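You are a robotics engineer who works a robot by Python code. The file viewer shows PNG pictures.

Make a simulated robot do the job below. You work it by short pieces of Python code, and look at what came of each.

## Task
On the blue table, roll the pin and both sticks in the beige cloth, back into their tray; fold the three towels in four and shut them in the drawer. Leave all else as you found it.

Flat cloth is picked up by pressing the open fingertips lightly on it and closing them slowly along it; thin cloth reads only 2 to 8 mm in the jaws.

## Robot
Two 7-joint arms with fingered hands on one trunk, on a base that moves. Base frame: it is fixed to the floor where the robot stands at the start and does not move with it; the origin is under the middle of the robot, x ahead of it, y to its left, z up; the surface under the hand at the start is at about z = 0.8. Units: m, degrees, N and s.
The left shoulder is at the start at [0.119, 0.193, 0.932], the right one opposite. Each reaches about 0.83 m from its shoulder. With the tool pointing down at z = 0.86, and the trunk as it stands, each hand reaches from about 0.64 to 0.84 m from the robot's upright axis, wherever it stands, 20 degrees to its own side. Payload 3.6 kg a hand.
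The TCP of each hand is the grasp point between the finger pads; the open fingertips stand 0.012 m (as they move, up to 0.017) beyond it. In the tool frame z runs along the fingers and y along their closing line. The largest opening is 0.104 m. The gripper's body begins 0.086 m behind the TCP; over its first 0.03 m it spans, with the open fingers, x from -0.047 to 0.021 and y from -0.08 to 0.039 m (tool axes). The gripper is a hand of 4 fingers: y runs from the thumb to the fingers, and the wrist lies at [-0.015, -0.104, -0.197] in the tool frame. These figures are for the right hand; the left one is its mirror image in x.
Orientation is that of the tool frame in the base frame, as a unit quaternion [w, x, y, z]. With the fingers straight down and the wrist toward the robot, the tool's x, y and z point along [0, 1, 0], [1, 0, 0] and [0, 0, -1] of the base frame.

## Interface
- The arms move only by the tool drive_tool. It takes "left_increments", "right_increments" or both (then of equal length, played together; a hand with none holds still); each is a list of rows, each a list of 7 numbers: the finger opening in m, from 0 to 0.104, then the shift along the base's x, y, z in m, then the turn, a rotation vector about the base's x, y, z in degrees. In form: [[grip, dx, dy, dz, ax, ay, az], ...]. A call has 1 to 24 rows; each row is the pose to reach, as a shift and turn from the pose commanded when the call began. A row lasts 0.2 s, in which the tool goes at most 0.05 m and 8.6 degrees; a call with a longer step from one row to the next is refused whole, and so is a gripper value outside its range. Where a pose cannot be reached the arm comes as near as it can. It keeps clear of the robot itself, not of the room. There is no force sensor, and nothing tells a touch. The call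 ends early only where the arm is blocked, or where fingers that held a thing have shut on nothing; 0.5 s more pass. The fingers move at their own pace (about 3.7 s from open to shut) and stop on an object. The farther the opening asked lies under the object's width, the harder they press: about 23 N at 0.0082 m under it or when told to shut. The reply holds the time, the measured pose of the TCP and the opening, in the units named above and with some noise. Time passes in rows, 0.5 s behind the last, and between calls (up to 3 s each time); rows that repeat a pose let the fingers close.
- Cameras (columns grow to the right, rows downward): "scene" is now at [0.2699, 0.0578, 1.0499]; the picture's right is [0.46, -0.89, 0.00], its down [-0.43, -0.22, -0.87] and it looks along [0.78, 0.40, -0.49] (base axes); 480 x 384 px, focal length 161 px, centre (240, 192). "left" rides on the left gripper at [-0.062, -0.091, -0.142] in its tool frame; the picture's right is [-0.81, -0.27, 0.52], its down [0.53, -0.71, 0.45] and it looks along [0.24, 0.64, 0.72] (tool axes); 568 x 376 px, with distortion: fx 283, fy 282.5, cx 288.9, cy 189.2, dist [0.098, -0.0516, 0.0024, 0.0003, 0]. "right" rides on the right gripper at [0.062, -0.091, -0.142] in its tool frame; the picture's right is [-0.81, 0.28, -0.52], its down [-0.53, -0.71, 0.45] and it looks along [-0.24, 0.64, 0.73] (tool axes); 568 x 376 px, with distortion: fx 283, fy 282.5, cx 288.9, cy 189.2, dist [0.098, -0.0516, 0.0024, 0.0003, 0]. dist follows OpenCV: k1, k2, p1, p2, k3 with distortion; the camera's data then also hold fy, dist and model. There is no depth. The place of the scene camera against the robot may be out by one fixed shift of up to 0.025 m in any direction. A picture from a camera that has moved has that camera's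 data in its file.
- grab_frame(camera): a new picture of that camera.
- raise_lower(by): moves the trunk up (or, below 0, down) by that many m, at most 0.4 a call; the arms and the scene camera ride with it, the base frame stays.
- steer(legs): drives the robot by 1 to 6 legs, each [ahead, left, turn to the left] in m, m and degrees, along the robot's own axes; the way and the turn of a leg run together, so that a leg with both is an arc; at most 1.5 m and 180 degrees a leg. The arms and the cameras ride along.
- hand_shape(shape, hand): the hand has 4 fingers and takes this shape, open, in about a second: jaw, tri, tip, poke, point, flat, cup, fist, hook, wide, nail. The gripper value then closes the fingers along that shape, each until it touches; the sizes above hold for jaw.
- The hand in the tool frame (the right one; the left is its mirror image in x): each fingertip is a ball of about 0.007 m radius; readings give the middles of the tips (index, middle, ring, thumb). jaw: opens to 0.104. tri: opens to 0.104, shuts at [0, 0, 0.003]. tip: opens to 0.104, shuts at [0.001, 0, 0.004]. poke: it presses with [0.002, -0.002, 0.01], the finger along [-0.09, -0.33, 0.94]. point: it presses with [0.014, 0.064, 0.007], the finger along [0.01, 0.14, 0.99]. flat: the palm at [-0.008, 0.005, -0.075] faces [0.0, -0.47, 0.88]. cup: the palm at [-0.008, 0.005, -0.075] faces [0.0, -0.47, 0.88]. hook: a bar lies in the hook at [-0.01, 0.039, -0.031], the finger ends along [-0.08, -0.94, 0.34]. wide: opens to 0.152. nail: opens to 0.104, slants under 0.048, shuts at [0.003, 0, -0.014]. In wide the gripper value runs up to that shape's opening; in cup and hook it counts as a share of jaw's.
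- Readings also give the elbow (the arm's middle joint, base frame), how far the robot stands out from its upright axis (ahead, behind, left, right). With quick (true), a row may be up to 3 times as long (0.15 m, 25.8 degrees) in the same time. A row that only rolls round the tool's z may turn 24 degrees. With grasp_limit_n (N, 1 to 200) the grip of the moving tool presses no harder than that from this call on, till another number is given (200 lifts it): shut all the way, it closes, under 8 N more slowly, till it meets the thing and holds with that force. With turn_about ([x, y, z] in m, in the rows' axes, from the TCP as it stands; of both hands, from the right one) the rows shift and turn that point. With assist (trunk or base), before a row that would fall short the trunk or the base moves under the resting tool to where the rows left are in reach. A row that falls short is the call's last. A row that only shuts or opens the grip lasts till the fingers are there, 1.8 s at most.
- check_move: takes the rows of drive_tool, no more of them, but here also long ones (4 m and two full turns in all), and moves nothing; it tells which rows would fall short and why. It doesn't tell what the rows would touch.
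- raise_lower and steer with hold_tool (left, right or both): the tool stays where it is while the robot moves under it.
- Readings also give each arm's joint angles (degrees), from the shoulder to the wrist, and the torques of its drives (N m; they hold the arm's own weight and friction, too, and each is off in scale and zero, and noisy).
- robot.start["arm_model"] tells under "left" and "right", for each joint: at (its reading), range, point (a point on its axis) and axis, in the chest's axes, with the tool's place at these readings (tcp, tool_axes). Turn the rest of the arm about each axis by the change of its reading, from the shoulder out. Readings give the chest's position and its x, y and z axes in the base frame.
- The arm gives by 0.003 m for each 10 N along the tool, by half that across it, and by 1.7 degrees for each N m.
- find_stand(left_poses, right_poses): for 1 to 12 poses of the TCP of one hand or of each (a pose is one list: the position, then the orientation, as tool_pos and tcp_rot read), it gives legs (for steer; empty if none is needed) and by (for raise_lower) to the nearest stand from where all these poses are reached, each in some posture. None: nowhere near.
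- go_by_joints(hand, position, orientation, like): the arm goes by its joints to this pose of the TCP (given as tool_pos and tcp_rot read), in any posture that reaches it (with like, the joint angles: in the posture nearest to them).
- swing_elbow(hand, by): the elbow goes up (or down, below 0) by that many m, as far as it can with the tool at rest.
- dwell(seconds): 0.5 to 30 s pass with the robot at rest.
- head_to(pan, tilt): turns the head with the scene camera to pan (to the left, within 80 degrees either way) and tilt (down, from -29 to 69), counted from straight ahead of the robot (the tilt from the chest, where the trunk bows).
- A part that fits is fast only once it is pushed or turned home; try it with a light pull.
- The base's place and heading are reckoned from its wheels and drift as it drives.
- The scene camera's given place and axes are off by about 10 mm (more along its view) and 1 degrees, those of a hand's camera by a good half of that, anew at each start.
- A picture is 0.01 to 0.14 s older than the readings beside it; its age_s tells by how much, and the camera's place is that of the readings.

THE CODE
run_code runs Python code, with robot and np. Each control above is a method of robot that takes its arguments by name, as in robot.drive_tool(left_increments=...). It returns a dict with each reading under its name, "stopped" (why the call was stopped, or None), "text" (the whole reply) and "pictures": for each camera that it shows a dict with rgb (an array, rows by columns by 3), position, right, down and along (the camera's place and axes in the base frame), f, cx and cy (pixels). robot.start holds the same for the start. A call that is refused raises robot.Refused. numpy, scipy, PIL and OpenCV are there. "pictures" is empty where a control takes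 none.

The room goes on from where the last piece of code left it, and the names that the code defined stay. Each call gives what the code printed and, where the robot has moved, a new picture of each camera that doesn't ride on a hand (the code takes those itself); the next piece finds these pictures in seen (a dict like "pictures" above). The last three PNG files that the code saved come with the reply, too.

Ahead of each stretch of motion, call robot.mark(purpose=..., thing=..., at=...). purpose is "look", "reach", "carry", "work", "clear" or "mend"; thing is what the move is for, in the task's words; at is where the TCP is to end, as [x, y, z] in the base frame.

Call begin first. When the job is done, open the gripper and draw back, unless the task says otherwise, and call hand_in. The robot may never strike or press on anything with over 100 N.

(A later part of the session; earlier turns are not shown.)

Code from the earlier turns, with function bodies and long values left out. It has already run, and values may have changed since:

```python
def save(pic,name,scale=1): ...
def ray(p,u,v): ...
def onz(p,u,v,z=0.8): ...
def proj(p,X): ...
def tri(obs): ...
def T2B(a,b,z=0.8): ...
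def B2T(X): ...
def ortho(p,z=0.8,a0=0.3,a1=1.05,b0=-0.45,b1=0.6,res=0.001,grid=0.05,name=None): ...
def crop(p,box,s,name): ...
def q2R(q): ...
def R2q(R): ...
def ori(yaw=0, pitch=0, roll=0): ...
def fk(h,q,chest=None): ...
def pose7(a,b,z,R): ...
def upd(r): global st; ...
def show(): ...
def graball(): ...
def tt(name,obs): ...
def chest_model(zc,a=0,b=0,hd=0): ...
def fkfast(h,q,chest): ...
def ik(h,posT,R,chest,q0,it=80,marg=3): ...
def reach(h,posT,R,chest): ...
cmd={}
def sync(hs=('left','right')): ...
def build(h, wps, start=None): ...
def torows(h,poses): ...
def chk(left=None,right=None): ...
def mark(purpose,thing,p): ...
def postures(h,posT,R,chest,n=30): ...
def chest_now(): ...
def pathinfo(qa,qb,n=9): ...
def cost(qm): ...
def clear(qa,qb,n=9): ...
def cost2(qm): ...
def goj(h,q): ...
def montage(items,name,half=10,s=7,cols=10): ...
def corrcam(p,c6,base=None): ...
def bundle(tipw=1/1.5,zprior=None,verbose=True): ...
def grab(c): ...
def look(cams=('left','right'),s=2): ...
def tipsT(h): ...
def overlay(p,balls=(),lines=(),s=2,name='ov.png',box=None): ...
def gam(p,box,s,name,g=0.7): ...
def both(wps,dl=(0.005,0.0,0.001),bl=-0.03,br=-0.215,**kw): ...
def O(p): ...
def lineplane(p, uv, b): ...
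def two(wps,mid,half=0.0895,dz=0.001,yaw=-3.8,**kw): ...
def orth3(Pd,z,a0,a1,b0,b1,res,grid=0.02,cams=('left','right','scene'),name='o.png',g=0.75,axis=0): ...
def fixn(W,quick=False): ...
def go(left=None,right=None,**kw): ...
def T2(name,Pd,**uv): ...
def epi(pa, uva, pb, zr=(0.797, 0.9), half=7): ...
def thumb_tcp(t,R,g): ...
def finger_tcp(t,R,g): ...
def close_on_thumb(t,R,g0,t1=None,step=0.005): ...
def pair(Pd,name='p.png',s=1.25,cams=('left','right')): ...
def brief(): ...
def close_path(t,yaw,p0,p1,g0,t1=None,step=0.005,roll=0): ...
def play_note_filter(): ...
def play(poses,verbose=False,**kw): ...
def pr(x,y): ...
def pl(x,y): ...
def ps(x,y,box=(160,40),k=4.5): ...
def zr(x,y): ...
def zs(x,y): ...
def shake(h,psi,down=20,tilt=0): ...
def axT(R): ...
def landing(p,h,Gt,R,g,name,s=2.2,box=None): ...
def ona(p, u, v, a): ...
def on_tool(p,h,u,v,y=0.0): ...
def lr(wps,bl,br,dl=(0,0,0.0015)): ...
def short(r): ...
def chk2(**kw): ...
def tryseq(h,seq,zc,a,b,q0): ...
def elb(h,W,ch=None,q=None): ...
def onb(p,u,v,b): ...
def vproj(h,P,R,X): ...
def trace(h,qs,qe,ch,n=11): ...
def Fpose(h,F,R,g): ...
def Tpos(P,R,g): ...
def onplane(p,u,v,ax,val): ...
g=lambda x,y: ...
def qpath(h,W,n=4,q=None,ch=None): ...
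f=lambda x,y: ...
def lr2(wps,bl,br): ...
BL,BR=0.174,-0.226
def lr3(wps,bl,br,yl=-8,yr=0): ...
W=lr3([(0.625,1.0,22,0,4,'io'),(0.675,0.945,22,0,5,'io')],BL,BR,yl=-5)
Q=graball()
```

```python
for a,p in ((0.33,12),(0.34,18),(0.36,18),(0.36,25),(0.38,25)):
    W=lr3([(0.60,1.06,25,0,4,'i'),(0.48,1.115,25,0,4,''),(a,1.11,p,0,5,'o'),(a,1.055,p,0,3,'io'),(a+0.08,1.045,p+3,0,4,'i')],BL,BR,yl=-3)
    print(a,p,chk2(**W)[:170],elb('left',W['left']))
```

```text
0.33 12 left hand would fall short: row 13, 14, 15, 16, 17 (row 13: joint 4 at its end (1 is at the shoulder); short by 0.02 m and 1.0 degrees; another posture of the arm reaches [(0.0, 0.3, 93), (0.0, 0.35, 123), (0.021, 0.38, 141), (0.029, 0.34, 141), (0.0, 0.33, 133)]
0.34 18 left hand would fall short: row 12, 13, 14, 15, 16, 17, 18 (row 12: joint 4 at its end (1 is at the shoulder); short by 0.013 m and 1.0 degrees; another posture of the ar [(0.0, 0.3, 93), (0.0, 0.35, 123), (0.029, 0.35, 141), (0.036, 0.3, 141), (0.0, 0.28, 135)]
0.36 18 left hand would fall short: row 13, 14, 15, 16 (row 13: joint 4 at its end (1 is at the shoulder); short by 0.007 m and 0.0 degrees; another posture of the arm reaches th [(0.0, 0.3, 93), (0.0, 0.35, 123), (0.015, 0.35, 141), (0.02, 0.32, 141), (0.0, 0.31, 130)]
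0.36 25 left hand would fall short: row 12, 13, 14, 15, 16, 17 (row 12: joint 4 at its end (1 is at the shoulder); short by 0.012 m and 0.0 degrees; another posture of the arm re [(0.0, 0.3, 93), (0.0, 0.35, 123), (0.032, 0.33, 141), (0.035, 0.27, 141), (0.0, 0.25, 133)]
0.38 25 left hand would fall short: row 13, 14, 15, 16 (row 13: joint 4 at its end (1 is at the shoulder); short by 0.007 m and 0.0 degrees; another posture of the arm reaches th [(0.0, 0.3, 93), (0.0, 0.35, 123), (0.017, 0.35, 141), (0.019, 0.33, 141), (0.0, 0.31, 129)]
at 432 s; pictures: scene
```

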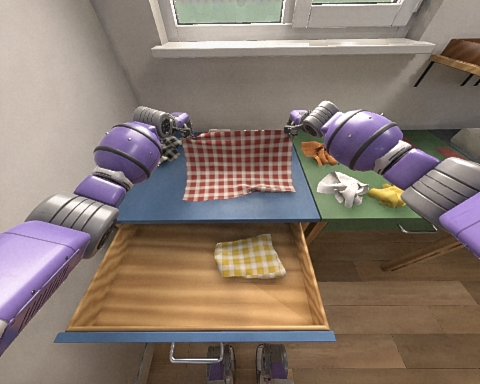

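```python
ch2=chest_model(1.308,-0.0847,-0.0339,0.6)
for a,p in ((0.32,15),(0.33,20),(0.34,20)):
    W=lr3([(0.60,1.07,25,0,4,'i'),(0.48,1.115,25,0,4,''),(a,1.11,p,0,5,'o'),(a,1.055,p,0,3,'io'),(a+0.08,1.045,p+3,0,4,'i'),(0.63,0.945,25,0,4,''),(0.48,0.83,42,0,4,'')],BL,BR,yl=-3)
    print(a,p,elb('left',W['left'],ch2),elb('right',W['right'],ch2))
```

```text
0.32 15 [(0.0, 0.29, 82), (0.0, 0.34, 117), (0.023, 0.36, 141), (0.014, 0.33, 141), (0.0, 0.32, 128), (0.0, 0.23, 57), (0.0, 0.21, 74)] [(0.0, -0.4, 84), (0.0, -0.46, 118), (0.03, -0.51, 141), (0.02, -0.51, 141), (0.0, -0.49, 129), (0.0, -0.36, 59), (0.0, -0.39, 76)]
0.33 20 [(0.0, 0.29, 82), (0.0, 0.34, 117), (0.026, 0.36, 141), (0.013, 0.33, 141), (0.0, 0.31, 127), (0.0, 0.23, 57), (0.0, 0.21, 74)] [(0.0, -0.4, 84), (0.0, -0.46, 118), (0.033, -0.51, 141), (0.019, -0.51, 141), (0.0, -0.49, 129), (0.0, -0.36, 59), (0.0, -0.39, 76)]
0.34 20 [(0.0, 0.29, 82), (0.0, 0.34, 117), (0.017, 0.37, 141), (0.004, 0.36, 141), (0.0, 0.33, 125), (0.0, 0.24, 57), (0.0, 0.21, 74)] [(0.0, -0.4, 84), (0.0, -0.46, 118), (0.024, -0.51, 141), (0.011, -0.51, 141), (0.0, -0.49, 127), (0.0, -0.36, 59), (0.0, -0.38, 76)]
at 432 s; pictures: none, as the robot has not moved
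```

```python
mark('mend','red towel',(0.635,BR,0.945))
L=[((0.61,0.174,1.06),ori(-4,24),0,4,'i'),((0.49,0.174,1.12),ori(-3,24),0,4,''),((0.40,0.172,1.115),ori(-3,20),0,5,'o')]
Rr=[((0.61,-0.226,1.06),ori(0,24),0,4,'i'),((0.47,-0.225,1.12),ori(10,24),0,4,''),((0.325,-0.22,1.11),ori(25,20),0,5,'o')]
L2=[((0.40,0.172,1.095),ori(-3,20),0,3,'io'),((0.44,0.173,1.07),ori(-3,22),0,4,'i'),((0.50,0.174,1.037),ori(-5,24),0,4,''),((0.57,0.174,0.992),ori(-5,24),0,4,''),((0.635,0.174,0.9465),ori(-5,22),0,4,'o')]
R2=[((0.325,-0.218,1.05),ori(25,20),0,3,'io'),((0.42,-0.225,1.05),ori(14,22),0,4,'i'),((0.50,-0.226,1.033),ori(4,24),0,4,''),((0.57,-0.226,0.99),ori(0,24),0,4,''),((0.635,-0.226,0.945),ori(0,22),0,4,'o')]
print([round(np.linalg.norm(np.array(l[0])-np.array(r[0])),3) for l,r in zip(L+L2,Rr+R2)])
print(chk2(left=L+L2[:2],right=Rr+R2[:2]),elb('left',L+L2),elb('right',Rr+R2))
go(left=L,right=Rr); brief()
Q=graball(); gam(Q['scene'],(120,100,380,280),4.4,'s.png',0.85)
```

```text
[np.float64(0.4), np.float64(0.4), np.float64(0.399), np.float64(0.4), np.float64(0.399), np.float64(0.4), np.float64(0.4), np.float64(0.4)]
right hand would fall short: row 12, 13, 14, 15, 16, 17 (row 12: joint 4 at its end (1 is at the shoulder); short by 0.012 m and 1.0 degrees; another posture of the arm reaches the last pose; with assist the robot looks for a place from which the rows are in reach) [(0.0, 0.3, 90), (0.0, 0.34, 120), (0.0, 0.37, 138), (0.0, 0.37, 138), (0.0, 0.36, 131), (0.0, 0.34, 118), (0.0, 0.31, 99), (0.0, 0.28, 75)] [(0.0, -0.42, 92), (0.0, -0.49, 125), (0.025, -0.54, 141), (0.03, -0.54, 141), (0.0, -0.52, 134), (0.0, -0.48, 119), (0.0, -0.45, 101), (0.0, -0.4, 77)]
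CHECK: right hand would fall short: row 12, 13 (row 12: joint 4 at its end (1 is at the shoulder); short by 0.012 m and 1.0 degrees; the last pose is in reach with the trunk moved by -0.1 m; with assist the robot looks for a place from which the rows are in reach)
left fingertips at the last pose, as now bent (base frame): [[0.302, 0.325, 1.115], [0.296, 0.34, 1.117], [0.286, 0.353, 1.117], [0.289, 0.324, 1.115]]
right fingertips at the last pose, as now bent (base frame): [[0.389, -0.052, 1.109], [0.401, -0.064, 1.11], [0.41, -0.078, 1.111], [0.385, -0.064, 1.109]]
Traceback (most recent call last):
  File "code191", line 8, in <module>
    go(left=L,right=Rr); brief()
    ~~^^^^^^^^^^^^^^^^^
  File "code70", line 16, in go
    return play({h:build(h,W[h]) for h in W},**kw)
  File "code77", line 12, in play
    print('CHECK:',c['text'][:700]); raise RuntimeError('not in reach, nothing moved')
                                     ^^^^^^^^^^^^^^^^^^^^^^^^^^^^^^^^^^^^^^^^^^^^^^^^^
RuntimeError: not in reach, nothing moved
at 432 s; pictures: scene
```

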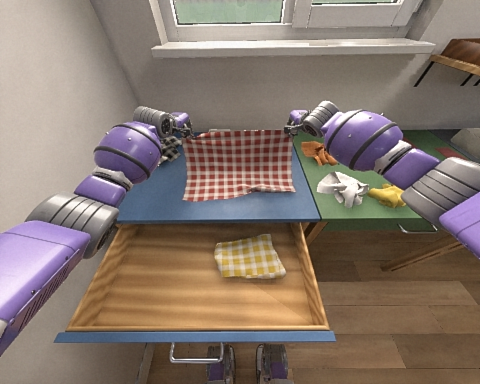

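```python
ok=None
for yaw,p,a in ((30,8,0.33),(38,10,0.33),(42,12,0.33),(45,12,0.335),(40,8,0.34)):
    Rr=[((0.61,-0.226,1.06),ori(0,24),0,4,'i'),((0.47,-0.228,1.12),ori(yaw*0.45,20),0,4,''),((a,-0.235,1.11),ori(yaw,p),0,5,'o')]
    R2=[((a,-0.233,1.05),ori(yaw,p),0,3,'io'),((0.42,-0.232,1.05),ori(yaw*0.5,18),0,4,'i'),((0.50,-0.228,1.033),ori(6,23),0,4,''),((0.57,-0.226,0.99),ori(0,24),0,4,''),((0.635,-0.226,0.945),ori(0,22),0,4,'o')]
    L=[((0.61,0.174,1.06),ori(-4,24),0,4,'i'),((0.49,0.171,1.12),ori(-3,24),0,4,''),((0.40,0.158,1.115),ori(-3,20),0,5,'o')]
    L2=[((0.40,0.158,1.095),ori(-3,20),0,3,'io'),((0.44,0.166,1.07),ori(-3,22),0,4,'i'),((0.50,0.172,1.037),ori(-5,24),0,4,''),((0.57,0.174,0.992),ori(-5,24),0,4,''),((0.635,0.174,0.9465),ori(-5,22),0,4,'o')]
    c=chk2(left=L+L2[:2],right=Rr+R2[:2]); print(yaw,p,a,c[:150])
    if c.startswith('every'): ok=1; break
if ok:
    go(left=L,right=Rr); show()
    Q=graball(); gam(Q['scene'],(100,60,420,300),3.5,'s.png',0.85)
```

```text
30 8 0.33 every row is in reach
left pos [0.4005 0.158  1.1146] ypr [-3.  20.2 -0.3] gap 0.0074 elbow [0.1449 0.3628 1.057 ] q [64.7, 43.3, -17.8, 138.5, 35.9, -100.3, 41.3]
right pos [ 0.3303 -0.2344  1.1103] ypr [29.7  8.5  0.2] gap 0.0038 elbow [ 0.0557 -0.5335  1.203 ] q [90.7, 79.9, -47.3, 137.8, 80.3, -66.1, 30.6]
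robot [-0.0847 -0.0339] 0.6 chest [-0.0438 -0.0381  1.2232] bow 23.8 travel [-0.445, 0.092] out [0.53, 0.26, 0.48, 0.57] head [0.0, 50.0] t 435.7 stopped None
at 436 s; pictures: scene, s.png
```

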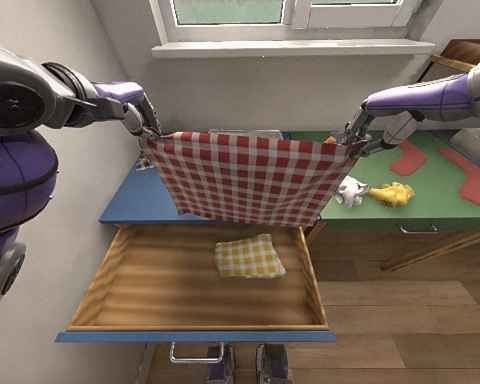

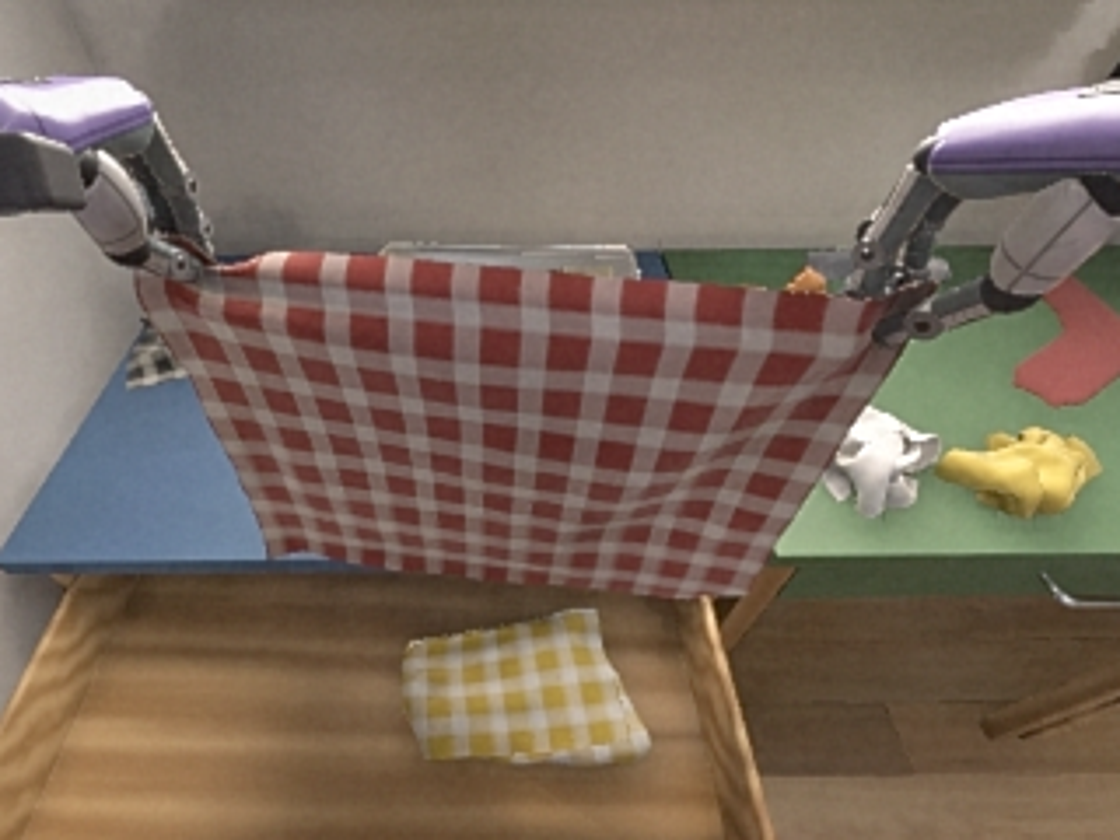

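```python
mark('work','red towel',(0.635,BR,0.945))
print(chk2(left=L2,right=R2))
go(left=L2,right=R2); show()
Q=graball(); pair(Q); gam(Q['scene'],(160,110,320,230),7,'s.png',0.85)
```

```text
every row is in reach
left pos [0.6348 0.1737 0.947 ] ypr [-5.1 22.5 -0.3] gap 0.0074 elbow [0.1928 0.2809 1.029 ] q [68.8, 26.2, -30.0, 75.6, 24.4, -48.9, 18.4]
right pos [ 0.6355 -0.2259  0.9454] ypr [ 0.1 22.5  0.4] gap 0.0038 elbow [ 0.2142 -0.3901  1.088 ] q [83.0, 35.7, -62.4, 77.7, 21.0, -47.3, 52.9]
robot [-0.0847 -0.0339] 0.6 chest [-0.0439 -0.038   1.2225] bow 23.9 travel [-0.445, 0.092] out [0.76, 0.26, 0.39, 0.43] head [0.0, 50.0] t 440.9 stopped None
at 441 s; pictures: scene, p.png, s.png
```

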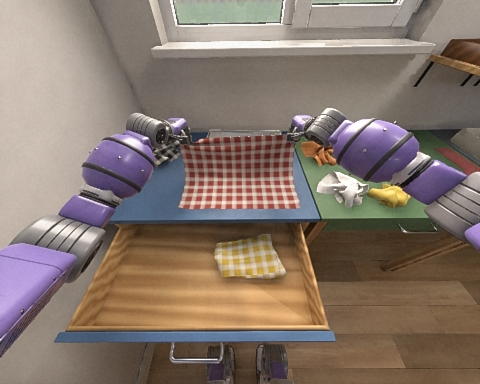

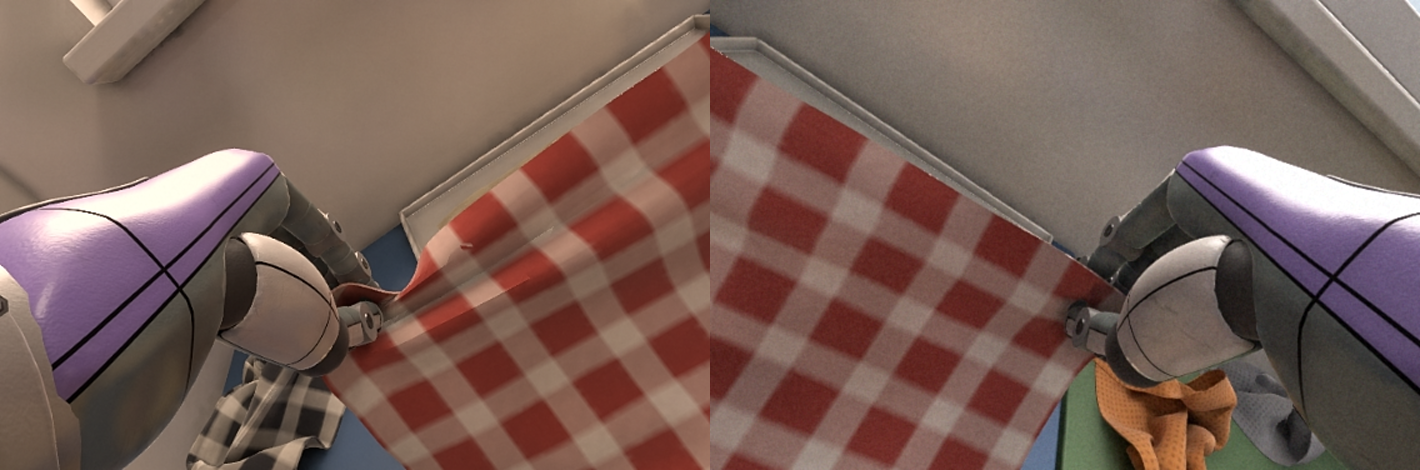

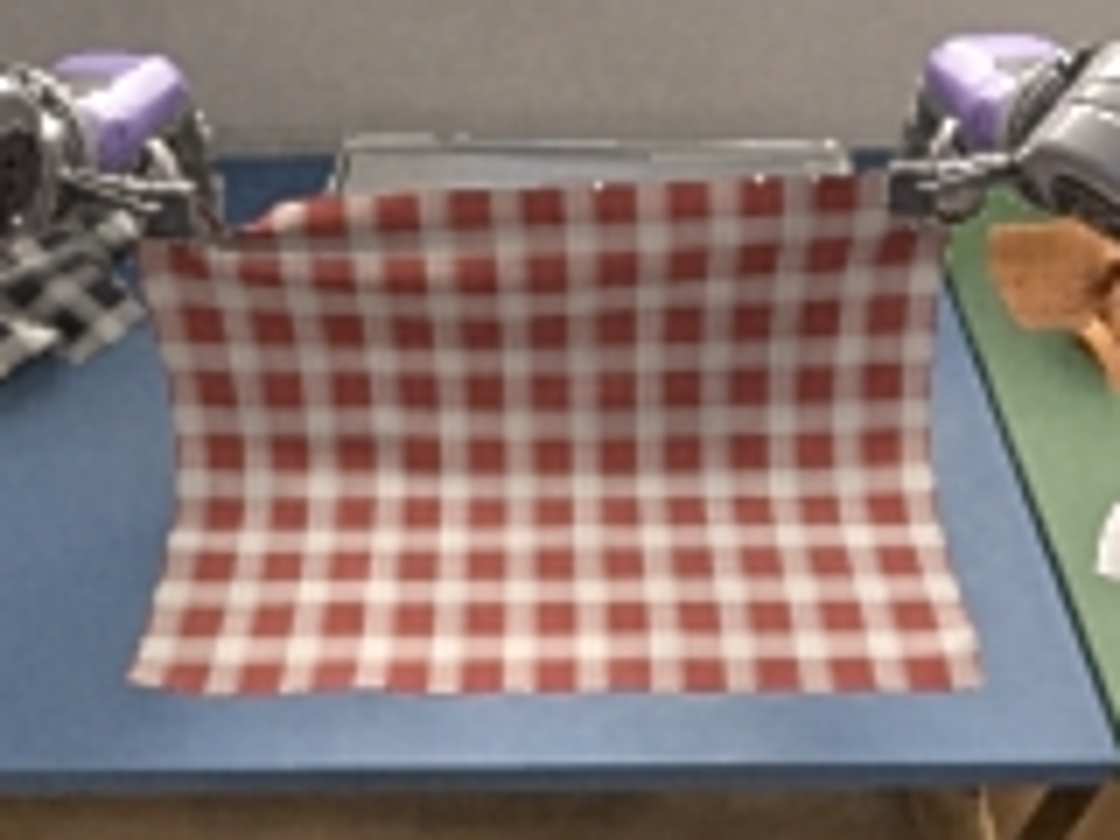

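```python
S=Q['scene']; f=lambda x,y:(160+x/7,110+y/7)
for n,(x,y) in dict(C=(128,683),c2=(220,697),m1=(400,693),m2=(700,692),D=(985,688),l1=(160,590),r1=(948,590)).items():
    print(n,np.round(B2T(onz(S,*f(x,y),0.802)),3))
for h,pts in (('left',[(338,288),(400,294),(440,225),(520,167),(640,80),(328,380)]),('right',[(1120,290),(1060,252),(980,205),(800,100)])):
    for x,y in pts:
        u,v=(pl(x,y) if h=='left' else pr(x,y))[-2:]
        xt,X=on_tool(Q[h],h,u,v,0.0); print(h,np.round(xt,3),np.round(X,3))
```

```text
C [0.433 0.206 0.802]
c2 [0.423 0.155 0.802]
m1 [0.423 0.06  0.802]
m2 [ 0.42  -0.098  0.802]
D [ 0.419 -0.247  0.802]
l1 [0.497 0.203 0.802]
r1 [ 0.485 -0.244  0.802]
left [-0.005  0.    -0.029] [0.623 0.169 0.974]
left [-0.021  0.     0.001] [0.633 0.153 0.946]
left [-0.056  0.    -0.029] [0.619 0.119 0.974]
left [-0.09   0.    -0.034] [0.614 0.085 0.978]
left [-0.13   0.    -0.039] [0.609 0.045 0.983]
left [0.055 0.    0.045] [0.656 0.227 0.905]
right [ 0.003  0.    -0.033] [ 0.623 -0.223  0.976]
right [ 0.033  0.    -0.033] [ 0.623 -0.193  0.976]
right [ 0.067  0.    -0.032] [ 0.623 -0.158  0.975]
right [ 0.13  0.   -0.03] [ 0.624 -0.096  0.973]
at 441 s; pictures: none, as the robot has not moved
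```

```python
mark('work','red towel',(0.464,BR,0.83))
W=lr3([(0.605,0.922,30,0,3,'i'),(0.532,0.882,38,0,4,''),(0.486,0.848,42,0,3,''),(0.465,0.831,42,0,3,'o')],0.176,-0.222,yl=-5)
print(chk2(**W),elb('left',W['left']))
go(**W); show()
Q=graball(); pair(Q); gam(Q['scene'],(150,140,330,240),6,'s.png',0.85)
```

```text
every row is in reach [(0.0, 0.29, 85), (0.0, 0.3, 99), (0.0, 0.28, 101), (0.0, 0.27, 102)]
left pos [0.4652 0.1763 0.8328] ypr [-5.  42.2  0.1] gap 0.0074 elbow [-0.0265  0.265   0.9209] q [18.5, 21.6, -9.7, 102.5, -10.1, -15.9, 30.9]
right pos [ 0.4645 -0.222   0.8313] ypr [ 0.2 42.4  0.3] gap 0.0038 elbow [ 0.0556 -0.432   0.988 ] q [38.7, 44.5, -52.8, 104.1, -47.7, -46.7, 96.6]
robot [-0.0848 -0.0338] 0.6 chest [-0.044  -0.0381  1.2226] bow 23.9 travel [-0.445, 0.092] out [0.58, 0.26, 0.37, 0.47] head [0.0, 50.0] t 444.7 stopped None
at 445 s; pictures: scene, p.png, s.png
```

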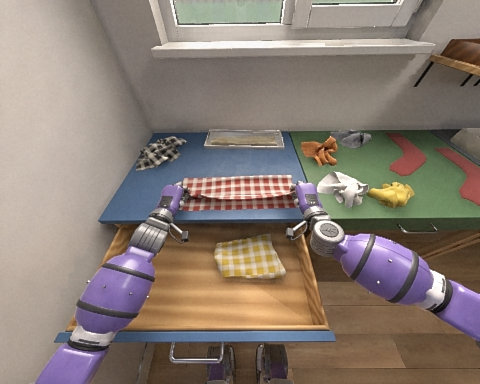

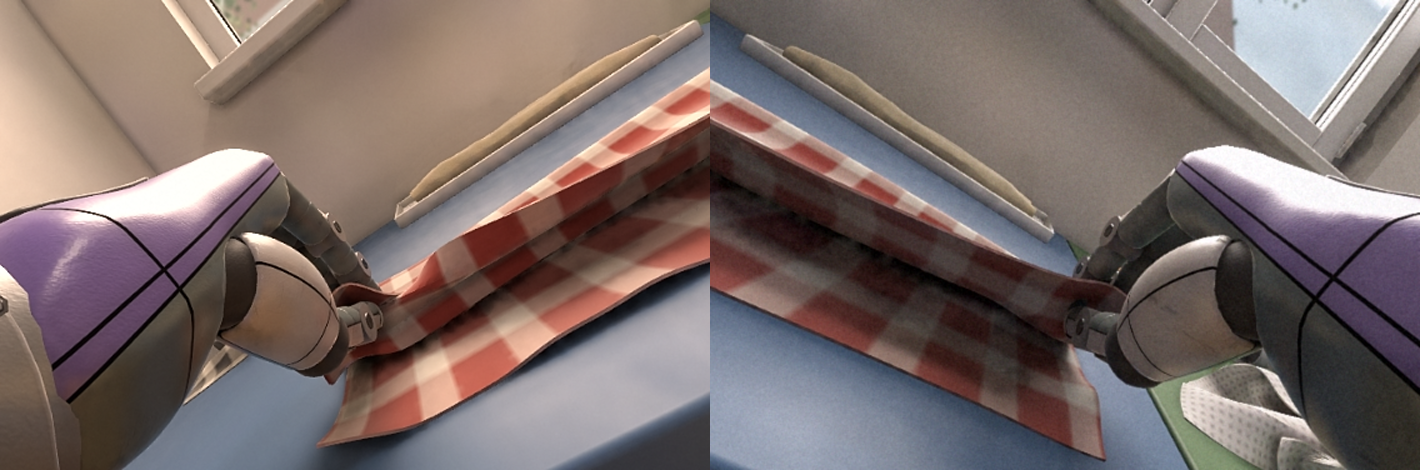

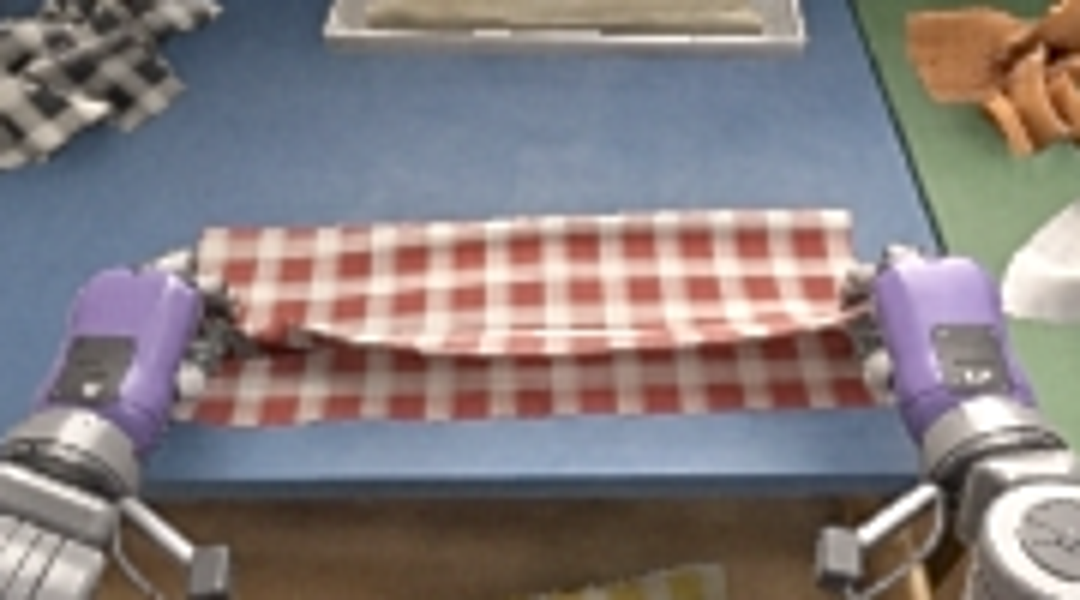

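```python
S=Q['scene']; f=lambda x,y:(150+x/6,140+y/6)
for n,(x,y) in dict(FL=(205,230),FM=(530,217),FR=(850,210)).items(): print(n,np.round(B2T(onz(S,*f(x,y),0.814)),3))
for n,(x,y) in dict(bL=(230,424),bM=(530,418),bR=(860,406)).items(): print(n,np.round(B2T(onz(S,*f(x,y),0.802)),3))
print('C',np.round(B2T(onz(Q['left'],*pl(319,445)[-2:],0.804)),3),np.round(B2T(onz(Q['left'],*pl(420,422)[-2:],0.802)),3),np.round(B2T(onz(Q['left'],*pl(700,262)[-2:],0.802)),3))
print('D',np.round(B2T(onz(Q['right'],*pr(1104,460)[-2:],0.802)),3),np.round(B2T(onz(Q['right'],*pr(720,298)[-2:],0.802)),3))
for z in (0.825,0.835,0.845):
    print(z,np.round(B2T(onz(S,*f(400,352),z)),3),np.round(B2T(onz(Q['left'],*pl(650,135)[-2:],z)),3),np.round(B2T(onz(S,*f(700,345),z)),3),np.round(B2T(onz(Q['right'],*pr(760,140)[-2:],z)),3))
```

```text
FL [0.575 0.211 0.814]
FM [ 0.582 -0.02   0.814]
FR [ 0.582 -0.247  0.814]
bL [0.418 0.165 0.802]
bM [ 0.418 -0.018  0.802]
bR [ 0.422 -0.221  0.802]
C [0.436 0.217 0.804] [0.419 0.169 0.802] [0.424 0.062 0.802]
D [ 0.423 -0.243  0.802] [ 0.417 -0.112  0.802]
0.825 [0.453 0.061 0.825] [0.493 0.017 0.825] [ 0.454 -0.124  0.825] [ 0.481 -0.07   0.825]
0.835 [0.446 0.059 0.835] [0.46  0.035 0.835] [ 0.446 -0.122  0.835] [ 0.449 -0.086  0.835]
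0.845 [0.438 0.057 0.845] [0.427 0.054 0.845] [ 0.438 -0.12   0.845] [ 0.417 -0.103  0.845]
at 445 s; pictures: none, as the robot has not moved
```

```python
mark('clear','red towel',(0.41,BR,0.86))
L=[((0.456,0.174,0.8305),ori(-5,45),0,2,'io'),((0.456,0.174,0.833),None,0.02,3,''),((0.441,0.176,0.839),None,0.026,2,'i'),((0.405,0.18,0.857),ori(-5,42),0.034,3,'o')]
Rr=[((0.453,-0.223,0.829),ori(0,45),0,2,'io'),((0.453,-0.223,0.831),None,0.02,3,''),((0.438,-0.224,0.837),None,0.026,2,'i'),((0.402,-0.225,0.855),ori(0,42),0.034,3,'o')]
go(left=L,right=Rr); brief()
Q=graball(); pair(Q); gam(Q['scene'],(150,140,330,240),6,'s.png',0.85)
ortho(Q['scene'],0.807,0.36,0.66,-0.30,0.27,0.0006,0.05,'o.png')
```

```text
left [0.405  0.1797 0.8571] gap 0.0349 err [-0.  -0.3  0.1] elb [-0.09  0.28  0.93]
right [ 0.4018 -0.2254  0.855 ] gap 0.033 err [-0.2 -0.4  0. ] elb [ 0.02 -0.46  1.01]
at 448 s; pictures: scene, p.png, s.png, o.png
```

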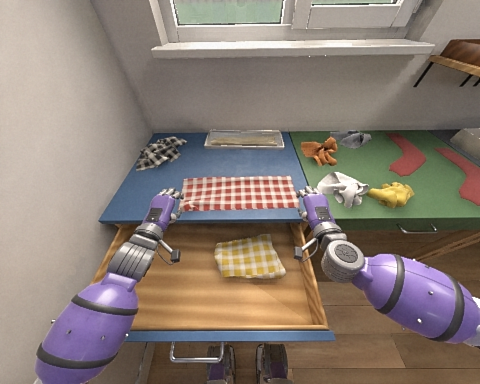

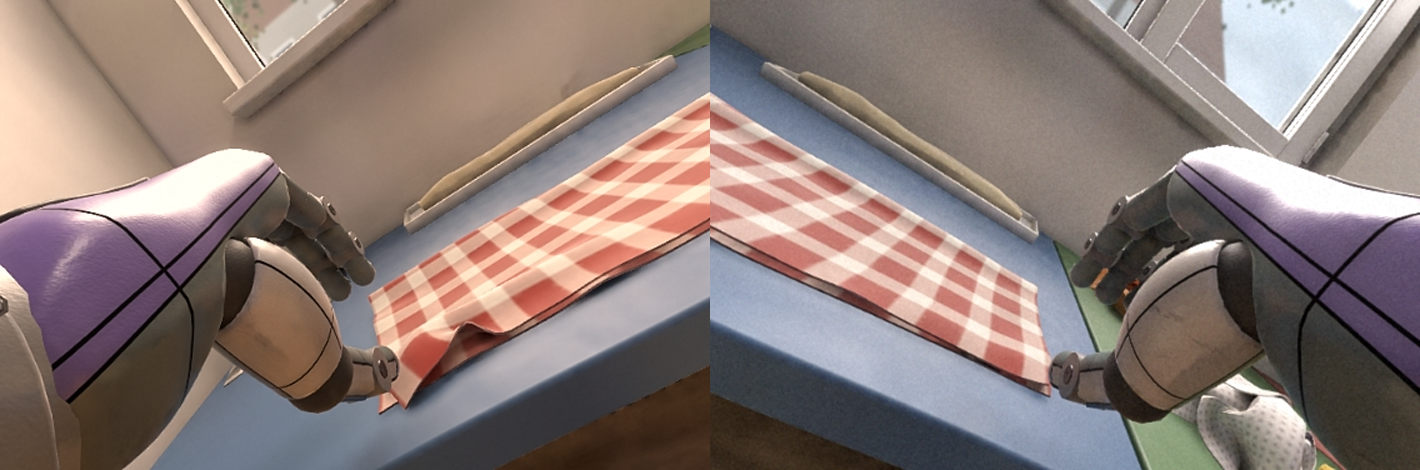

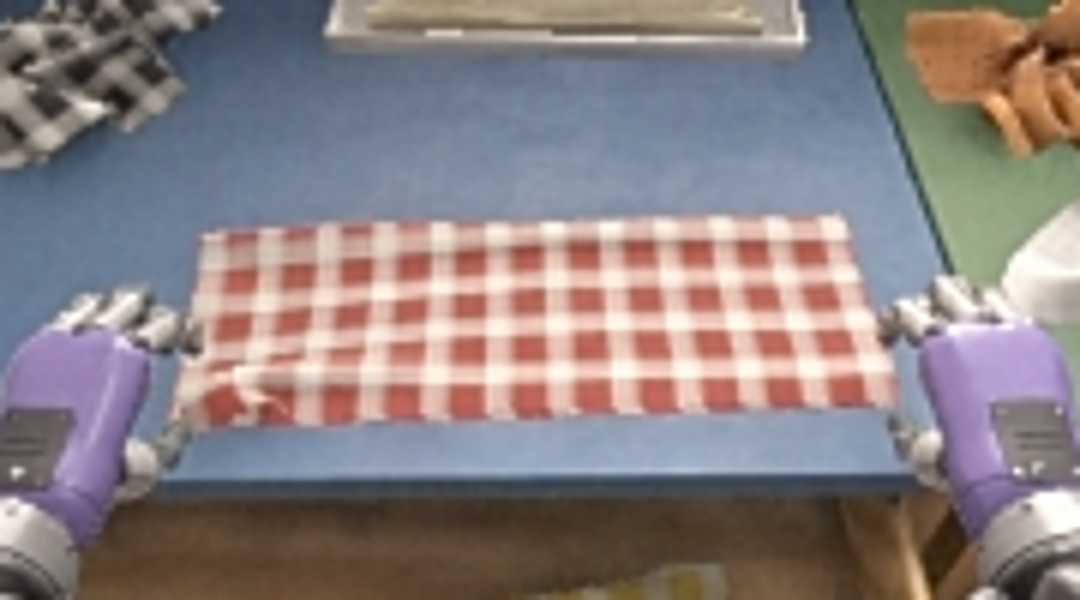

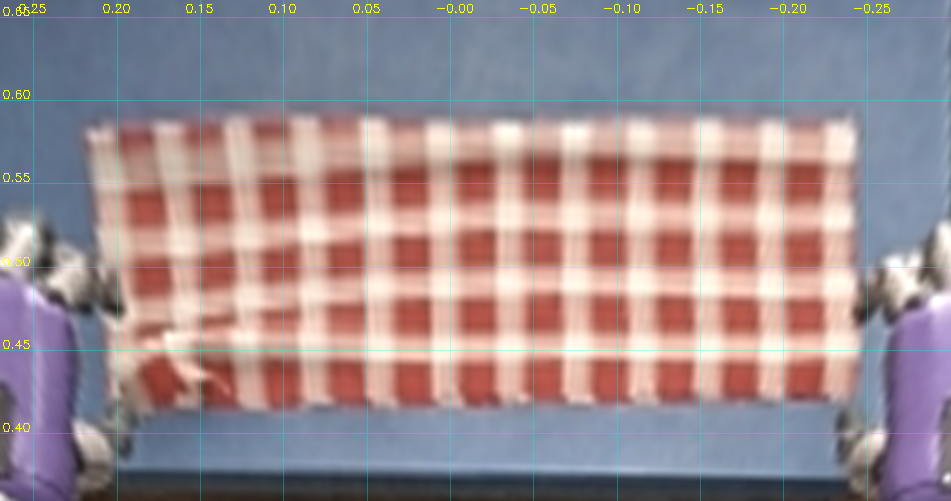

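```python
q0=np.array([90,14,-42,70,76,-86,-52.])
def tryseq(h,seq,zc,a,b,q0):
    ch=chest_model(zc,a,b,0.6); q=q0.copy(); out=[]
    for p,R in seq:
        q,e,el=ik(h,p,R,ch,q)
        out.append('%.3f q4=%3.0f q5=%3.0f q6=%4.0f el=(%.2f,%.2f,%.2f)'%(e,q[3],q[4],q[5],*el))
    return '\n      '.join(out)
for zc in (1.13,):
  for far in ('left','right'):
    for h in ('left','right'):
        d=0.115 if h==far else 0; s=-1 if h=='left' else 1
        seq=[((0.44+d,-0.018,0.812),ori(90*s,1)),((0.42+d,0.0,1.02),ori(90*s,0)),((0.30+d,0.15,1.02),ori(90*s,8*s)),((0.21+d,0.31,0.90),ori(90*s,15*s)),((0.21+d,0.22,0.80),ori(90*s,20*s)),((0.21+d,0.125,0.705),ori(90*s,25*s))]
        print(zc,'far',far,h,'\n     ',tryseq(h,seq,zc,-0.085,-0.034,q0))
```

```text
1.13 far left left 
      0.000 q4= 32 q5= 76 q6= -81 el=(0.29,0.16,1.02)
      0.000 q4= 50 q5= 81 q6= -99 el=(0.30,0.19,1.10)
      0.000 q4= 93 q5= 93 q6=-112 el=(0.24,0.34,1.04)
      0.000 q4=108 q5= 96 q6=-100 el=(0.08,0.45,1.03)
      0.000 q4=115 q5= 76 q6= -93 el=(0.10,0.41,0.97)
      0.000 q4=109 q5= 55 q6= -90 el=(0.13,0.34,0.90)
1.13 far left right 
      0.000 q4= 85 q5= 72 q6= -82 el=(0.24,-0.30,0.93)
      0.000 q4= 90 q5= 81 q6=-100 el=(0.29,-0.27,1.03)
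      0.000 q4=106 q5= 70 q6= -90 el=(0.28,-0.19,1.00)
      0.000 q4= 95 q5= 44 q6= -68 el=(0.22,-0.10,0.94)
      0.000 q4=108 q5= 43 q6= -53 el=(0.19,-0.22,0.87)
      0.000 q4=108 q5= 56 q6= -29 el=(0.15,-0.33,0.87)
1.13 far right left 
      0.000 q4= 85 q5= 74 q6= -83 el=(0.23,0.25,0.93)
      0.000 q4= 93 q5= 86 q6=-103 el=(0.28,0.25,1.03)
      0.000 q4=121 q5=104 q6=-112 el=(0.19,0.38,1.02)
      0.000 q4=130 q5= 97 q6=-111 el=(-0.01,0.44,0.97)
      0.000 q4=138 q5= 73 q6= -97 el=(0.00,0.42,0.94)
      0.000 q4=131 q5= 43 q6= -97 el=(0.03,0.34,0.87)
1.13 far right right 
      0.000 q4= 32 q5= 76 q6= -79 el=(0.29,-0.21,1.02)
      0.000 q4= 46 q5= 78 q6= -96 el=(0.31,-0.22,1.10)
      0.000 q4= 77 q5= 73 q6= -87 el=(0.29,-0.18,1.04)
      0.000 q4= 73 q5= 57 q6= -64 el=(0.24,-0.10,0.97)
      0.000 q4= 87 q5= 60 q6= -55 el=(0.21,-0.20,0.89)
      0.000 q4= 87 q5= 78 q6= -45 el=(0.16,-0.28,0.86)
at 448 s; pictures: none, as the robot has not moved
```

```python
rng=np.random.default_rng(0)
def sols(h,P,R,ch,n=25):
    out=[]
    for i in range(n):
        q0=np.array([rng.uniform(20,150),rng.uniform(-10,120),rng.uniform(-110,20),rng.uniform(70,130),rng.uniform(20,130),rng.uniform(-110,-40),rng.uniform(-60,60)])
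        q,e,el=ik(h,P,R,ch,q0,it=60)
        if e<0.001 and q[5]<0: out.append((round(el[2],2),round(el[1],2),round(el[0],2),np.round(q).astype(int).tolist()))
    return sorted(out)
import time; t0=time.time()
ch=chest_model(1.13,-0.085,-0.034,0.6)
for P,p in [((0.325,0.29,0.89),-15),((0.325,0.29,0.89),-35),((0.325,0.25,0.89),-30)]:
    o=sols('left',P,ori(-90,p),ch,16); print(P,p)
    for x in o[::2]: print('   ',x)
print(time.time()-t0)
```

```text
(0.325, 0.29, 0.89) -15
    (np.float64(0.96), np.float64(0.41), np.float64(0.1), [58, 54, -5, 110, 86, -112, -58])
    (np.float64(0.99), np.float64(0.43), np.float64(0.09), [59, 60, -12, 110, 90, -105, -57])
    (np.float64(1.01), np.float64(0.44), np.float64(0.09), [62, 64, -18, 110, 93, -100, -58])
    (np.float64(1.04), np.float64(0.45), np.float64(0.08), [68, 70, -27, 110, 97, -94, -58])
    (np.float64(1.08), np.float64(0.46), np.float64(0.08), [84, 76, -49, 110, 103, -86, -60])
    (np.float64(1.09), np.float64(0.46), np.float64(0.08), [97, 78, -64, 110, 105, -82, -60])
    (np.float64(1.12), np.float64(0.46), np.float64(0.08), [118, 79, -88, 110, 108, -78, -62])
    (np.float64(1.14), np.float64(0.46), np.float64(0.08), [141, 78, -115, 110, 112, -73, -64])
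(0.325, 0.29, 0.89) -35
    (np.float64(1.0), np.float64(0.42), np.float64(0.12), [72, 59, -30, 117, 77, -112, -47])
    (np.float64(1.0), np.float64(0.42), np.float64(0.12), [72, 59, -30, 117, 77, -112, -47])
    (np.float64(1.01), np.float64(0.42), np.float64(0.12), [74, 60, -33, 117, 78, -110, -47])
    (np.float64(1.01), np.float64(0.42), np.float64(0.12), [74, 60, -32, 117, 78, -110, -47])
    (np.float64(1.07), np.float64(0.44), np.float64(0.12), [95, 69, -61, 117, 85, -97, -45])
    (np.float64(1.08), np.float64(0.44), np.float64(0.12), [98, 70, -64, 117, 86, -96, -45])
    (np.float64(1.1), np.float64(0.45), np.float64(0.12), [112, 71, -80, 117, 89, -91, -45])
    (np.float64(1.23), np.float64(0.42), np.float64(0.13), [-11, 122, 29, 117, 105, -63, -48])
(0.325, 0.25, 0.89) -30
    (np.float64(0.99), np.float64(0.41), np.float64(0.14), [72, 54, -29, 118, 79, -112, -43])
    (np.float64(0.99), np.float64(0.41), np.float64(0.14), [72, 54, -29, 118, 79, -112, -43])
    (np.float64(0.99), np.float64(0.41), np.float64(0.14), [73, 55, -30, 118, 79, -111, -43])
    (np.float64(1.02), np.float64(0.42), np.float64(0.13), [80, 60, -40, 118, 83, -104, -42])
    (np.float64(1.07), np.float64(0.44), np.float64(0.13), [96, 66, -61, 118, 88, -94, -41])
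    (np.float64(1.08), np.float64(0.44), np.float64(0.13), [102, 67, -68, 118, 90, -91, -41])
    (np.float64(1.1), np.float64(0.44), np.float64(0.13), [111, 68, -80, 118, 92, -87, -41])
    (np.float64(1.12), np.float64(0.44), np.float64(0.13), [123, 69, -93, 118, 94, -83, -41])
0.10121655464172363
at 448 s; pictures: none, as the robot has not moved
```

```python
def follow(h,seq,ch,q0):
    q=q0.copy(); E=0; B=-9; Q6=0; q2=99
    for p,R in seq:
        q,e,el=ik(h,p,R,ch,q); E=max(E,e); B=max(B,el[1]); Q6=min(Q6,q[5]); q2=min(q2,q[1])
    return round(E,3),round(B,2),int(Q6),int(q2)
q0=np.array([60,20,-30,80,70,-80,-40.])
for far in ('left','right'):
  for zc in (1.13,1.22,1.30):
    for ra,rb,hd in ((-0.085,-0.034,0.6),(-0.085,-0.10,0.6),(-0.15,-0.034,0.6),(-0.085,-0.06,20),(-0.10,-0.14,20)):
        ch=chest_model(zc,ra,rb,hd); res=[]
        for h in ('left','right'):
            d=0.115 if h==far else 0; s=-1 if h=='left' else 1
            seq=[((0.21+d,0.10,0.95),ori(90*s,8*s)),((0.21+d,0.29,0.90),ori(90*s,15*s)),((0.21+d,0.20,0.80),ori(90*s,20*s)),((0.21+d,0.105,0.705),ori(90*s,22*s))]
            res.append(follow(h,seq,ch,q0))
        print(far,zc,ra,rb,hd,'L',[float(x) for x in res[0]],'R',[float(x) for x in res[1]])
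```

```text
left 1.13 -0.085 -0.034 0.6 L [0.0, 0.42, -111.0, 31.0] R [0.0, -0.1, -101.0, -18.0]
left 1.13 -0.085 -0.1 0.6 L [0.0, 0.37, -111.0, 38.0] R [0.01, -0.15, -98.0, -20.0]
left 1.13 -0.15 -0.034 0.6 L [0.0, 0.39, -111.0, 27.0] R [0.0, -0.1, -97.0, -18.0]
left 1.13 -0.085 -0.06 20 L [0.0, 0.38, -112.0, 14.0] R [0.005, -0.1, -100.0, -3.0]
left 1.13 -0.1 -0.14 20 L [0.0, 0.32, -112.0, 23.0] R [0.0, -0.12, -99.0, -15.0]
left 1.22 -0.085 -0.034 0.6 L [0.0, 0.41, -100.0, 27.0] R [0.0, -0.12, -89.0, -15.0]
left 1.22 -0.085 -0.1 0.6 L [0.0, 0.36, -100.0, 33.0] R [0.003, -0.16, -86.0, -20.0]
left 1.22 -0.15 -0.034 0.6 L [0.0, 0.38, -100.0, 21.0] R [0.0, -0.11, -86.0, -17.0]
left 1.22 -0.085 -0.06 20 L [0.0, 0.36, -103.0, 10.0] R [0.0, -0.12, -88.0, -3.0]
left 1.22 -0.1 -0.14 20 L [0.0, 0.29, -104.0, 14.0] R [0.0, -0.14, -86.0, -15.0]
left 1.3 -0.085 -0.034 0.6 L [0.0, 0.39, -91.0, 19.0] R [0.0, -0.12, -77.0, -15.0]
left 1.3 -0.085 -0.1 0.6 L [0.0, 0.34, -91.0, 25.0] R [0.029, -0.16, -75.0, -20.0]
left 1.3 -0.15 -0.034 0.6 L [0.0, 0.36, -91.0, 9.0] R [0.0, -0.1, -76.0, -19.0]
left 1.3 -0.085 -0.06 20 L [0.0, 0.33, -94.0, 0.0] R [0.0, -0.13, -75.0, -4.0]
left 1.3 -0.1 -0.14 20 L [0.0, 0.25, -96.0, -4.0] R [0.0, -0.14, -73.0, -17.0]
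right 1.13 -0.085 -0.034 0.6 L [0.015, 0.43, -112.0, 36.0] R [0.0, -0.1, -94.0, -19.0]
right 1.13 -0.085 -0.1 0.6 L [0.005, 0.38, -111.0, 45.0] R [0.022, -0.15, -90.0, -20.0]
right 1.13 -0.15 -0.034 0.6 L [0.0, 0.43, -111.0, 33.0] R [0.0, -0.09, -91.0, -20.0]
right 1.13 -0.085 -0.06 20 L [0.0, 0.42, -111.0, 24.0] R [0.0, -0.1, -95.0, -2.0]
right 1.13 -0.1 -0.14 20 L [0.0, 0.35, -111.0, 35.0] R [0.0, -0.12, -91.0, -14.0]
right 1.22 -0.085 -0.034 0.6 L [0.0, 0.45, -97.0, 35.0] R [0.0, -0.1, -84.0, -19.0]
right 1.22 -0.085 -0.1 0.6 L [0.0, 0.38, -92.0, 41.0] R [0.043, -0.16, -80.0, -20.0]
right 1.22 -0.15 -0.034 0.6 L [0.0, 0.43, -99.0, 30.0] R [0.0, -0.09, -82.0, -20.0]
right 1.22 -0.085 -0.06 20 L [0.0, 0.39, -105.0, 23.0] R [0.0, -0.11, -83.0, -3.0]
right 1.22 -0.1 -0.14 20 L [0.0, 0.32, -105.0, 28.0] R [0.0, -0.12, -80.0, -16.0]
right 1.3 -0.085 -0.034 0.6 L [0.0, 0.45, -87.0, 28.0] R [0.012, -0.09, -75.0, -20.0]
right 1.3 -0.085 -0.1 0.6 L [0.0, 0.39, -83.0, 35.0] R [0.064, -0.16, -71.0, -20.0]
right 1.3 -0.15 -0.034 0.6 L [0.0, 0.42, -90.0, 24.0] R [0.062, -0.09, -73.0, -20.0]
right 1.3 -0.085 -0.06 20 L [0.0, 0.37, -96.0, 17.0] R [0.0, -0.11, -72.0, -6.0]
right 1.3 -0.1 -0.14 20 L [0.0, 0.3, -96.0, 21.0] R [0.013, -0.1, -69.0, -20.0]
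at 448 s; pictures: none, as the robot has not moved
```

```python
mark('reach','red towel',(0.555,-0.018,0.86))
upd(robot.steer(legs=[[0.0,-0.05,0]])); sync(('left','right')); cmd['left'][2]=0.034; cmd['right'][2]=0.034
show()
L=[((0.46,0.11,0.915),ori(-25,15),0.055,4,'i'),((0.535,-0.018,0.955),ori(-90,1),0.09,9,'o')]
Rr=[((0.40,-0.22,0.915),ori(20,12),0.055,4,'i'),((0.418,-0.018,0.955),ori(90,1),0.09,9,'o')]
print(chk2(left=L,right=Rr),elb('left',L),elb('right',Rr))
```

```text
left pos [0.4054 0.1269 0.8575] ypr [-5.  42.2 -0.2] gap 0.0349 elbow [-0.0849  0.225   0.933 ] q [6.6, 23.6, -5.5, 116.6, -9.7, -18.8, 31.2]
right pos [ 0.4025 -0.2781  0.8549] ypr [-0.3 42.2  0.3] gap 0.033 elbow [ 0.0207 -0.5116  1.007 ] q [30.5, 51.5, -52.2, 118.4, -49.0, -54.6, 95.6]
robot [-0.0828 -0.0925] 0.6 chest [-0.0438 -0.0915  1.2235] bow 23.8 travel [-0.445, 0.091] out [0.53, 0.26, 0.38, 0.5] head [0.0, 50.0] t 449.0 stopped None
every row is in reach [(0.0, 0.34, 110), (0.0, 0.16, 42)] [(0.0, -0.53, 126), (0.0, -0.36, 83)]
at 449 s; pictures: scene
```

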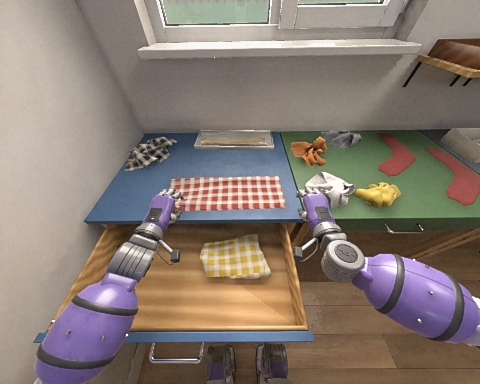

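```python
S0=grab('scene'); ortho(S0,0.807,0.36,0.66,-0.30,0.27,0.0006,0.05,'o.png')
go(left=L,right=Rr)
upd(robot.raise_lower(by=-0.09)); sync(('left','right')); cmd['left'][2]=0.09; cmd['right'][2]=0.09
show(); print(tipsT('left'),tipsT('right'))
Q=graball(); pair(Q)
```

```text
left pos [ 0.5351 -0.0169  0.8659] ypr [-89.7   0.9   0. ] gap 0.0896 elbow [0.2745 0.1533 0.996 ] q [92.5, 11.4, -29.0, 54.2, 68.6, -94.6, -66.4]
right pos [ 0.4182 -0.0172  0.8659] ypr [90.   0.8 -0.1] gap 0.0899 elbow [ 0.2606 -0.3356  0.964 ] q [87.0, 14.4, -51.6, 89.0, 73.4, -81.1, -31.6]
robot [-0.0828 -0.0924] 0.6 chest [-0.0232 -0.0896  1.133 ] bow 31.3 travel [-0.355, 0.181] out [0.68, 0.27, 0.31, 0.32] head [0.0, 50.0] t 454.4 stopped None
[[ 0.5288 -0.0685  0.8629]
 [ 0.5461 -0.0687  0.8629]
 [ 0.5631 -0.0693  0.8673]
 [ 0.5347  0.0358  0.8624]] [[ 0.4118  0.0348  0.8622]
 [ 0.4288  0.035   0.863 ]
 [ 0.4467  0.0346  0.8667]
 [ 0.4194 -0.0698  0.8622]]
at 454 s; pictures: scene, o.png, p.png
```

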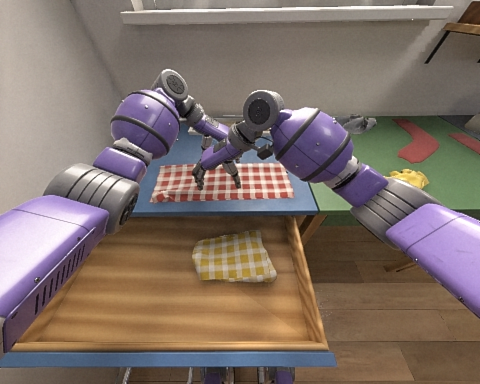

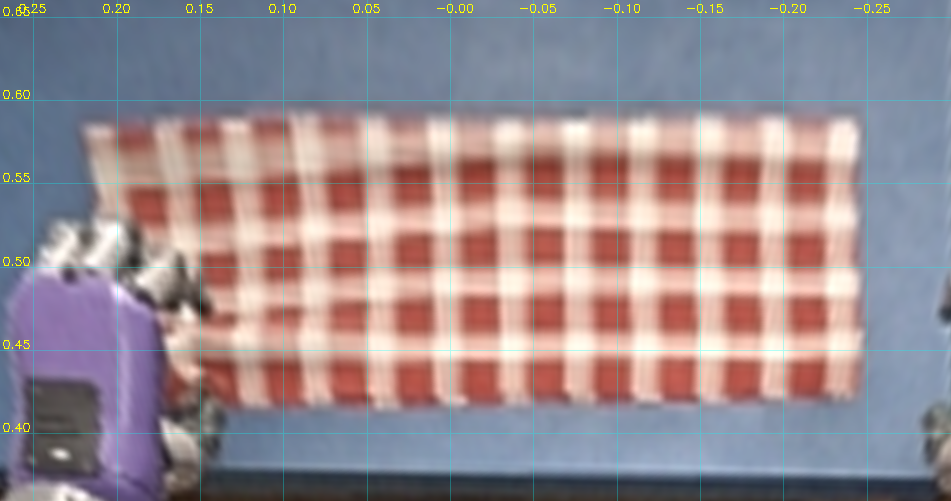

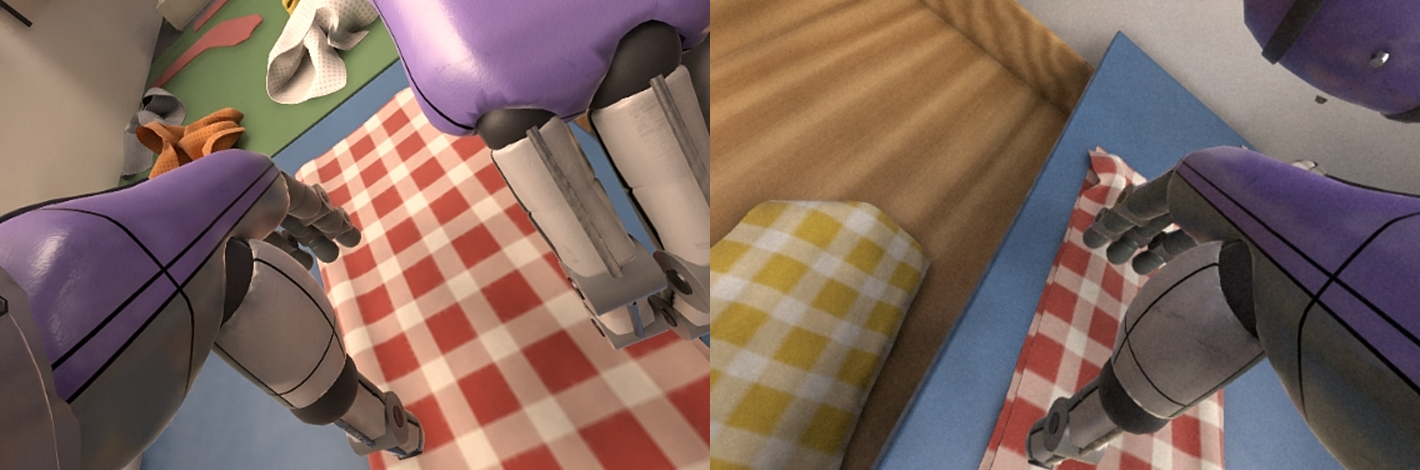

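```python
RLp,RRp=ori(-90,1),ori(90,1)
L=[((0.549,-0.016,0.83),RLp,0.09,3,'i'),((0.55,-0.016,0.8095),RLp,0.09,3,'o')]
Rr=[((0.441,-0.016,0.829),RRp,0.09,3,'i'),((0.442,-0.016,0.808),RRp,0.09,3,'o')]
print(chk2(left=L,right=Rr))
go(left=L,right=Rr); brief()
L=[(None,None,0.014,17),((0.55,-0.016,0.811),None,0.0,3),(None,None,0.0,1)]
Rr=[(None,None,0.014,17),((0.442,-0.016,0.8095),None,0.0,3),(None,None,0.0,1)]
go(left=L,right=Rr,grasp_limit_n=14); brief()
Q=graball(); pair(Q); gam(Q['scene'],(140,130,310,220),6,'s.png',0.85)
```

```text
every row is in reach
left [ 0.5495 -0.0163  0.8134] gap 0.089 err [-0.5 -0.3  3.9] elb [0.28 0.13 1.  ]
right [ 0.4412 -0.0147  0.812 ] gap 0.0896 err [-0.8  1.3  4. ] elb [ 0.25 -0.32  0.95]
left [ 0.5492 -0.0172  0.8144] gap 0.0 err [-0.8 -1.2  3.4] elb [0.28 0.13 1.  ]
right [ 0.442  -0.0138  0.814 ] gap 0.0 err [-0.   2.2  4.5] elb [ 0.25 -0.32  0.95]
at 463 s; pictures: scene, p.png, s.png
```

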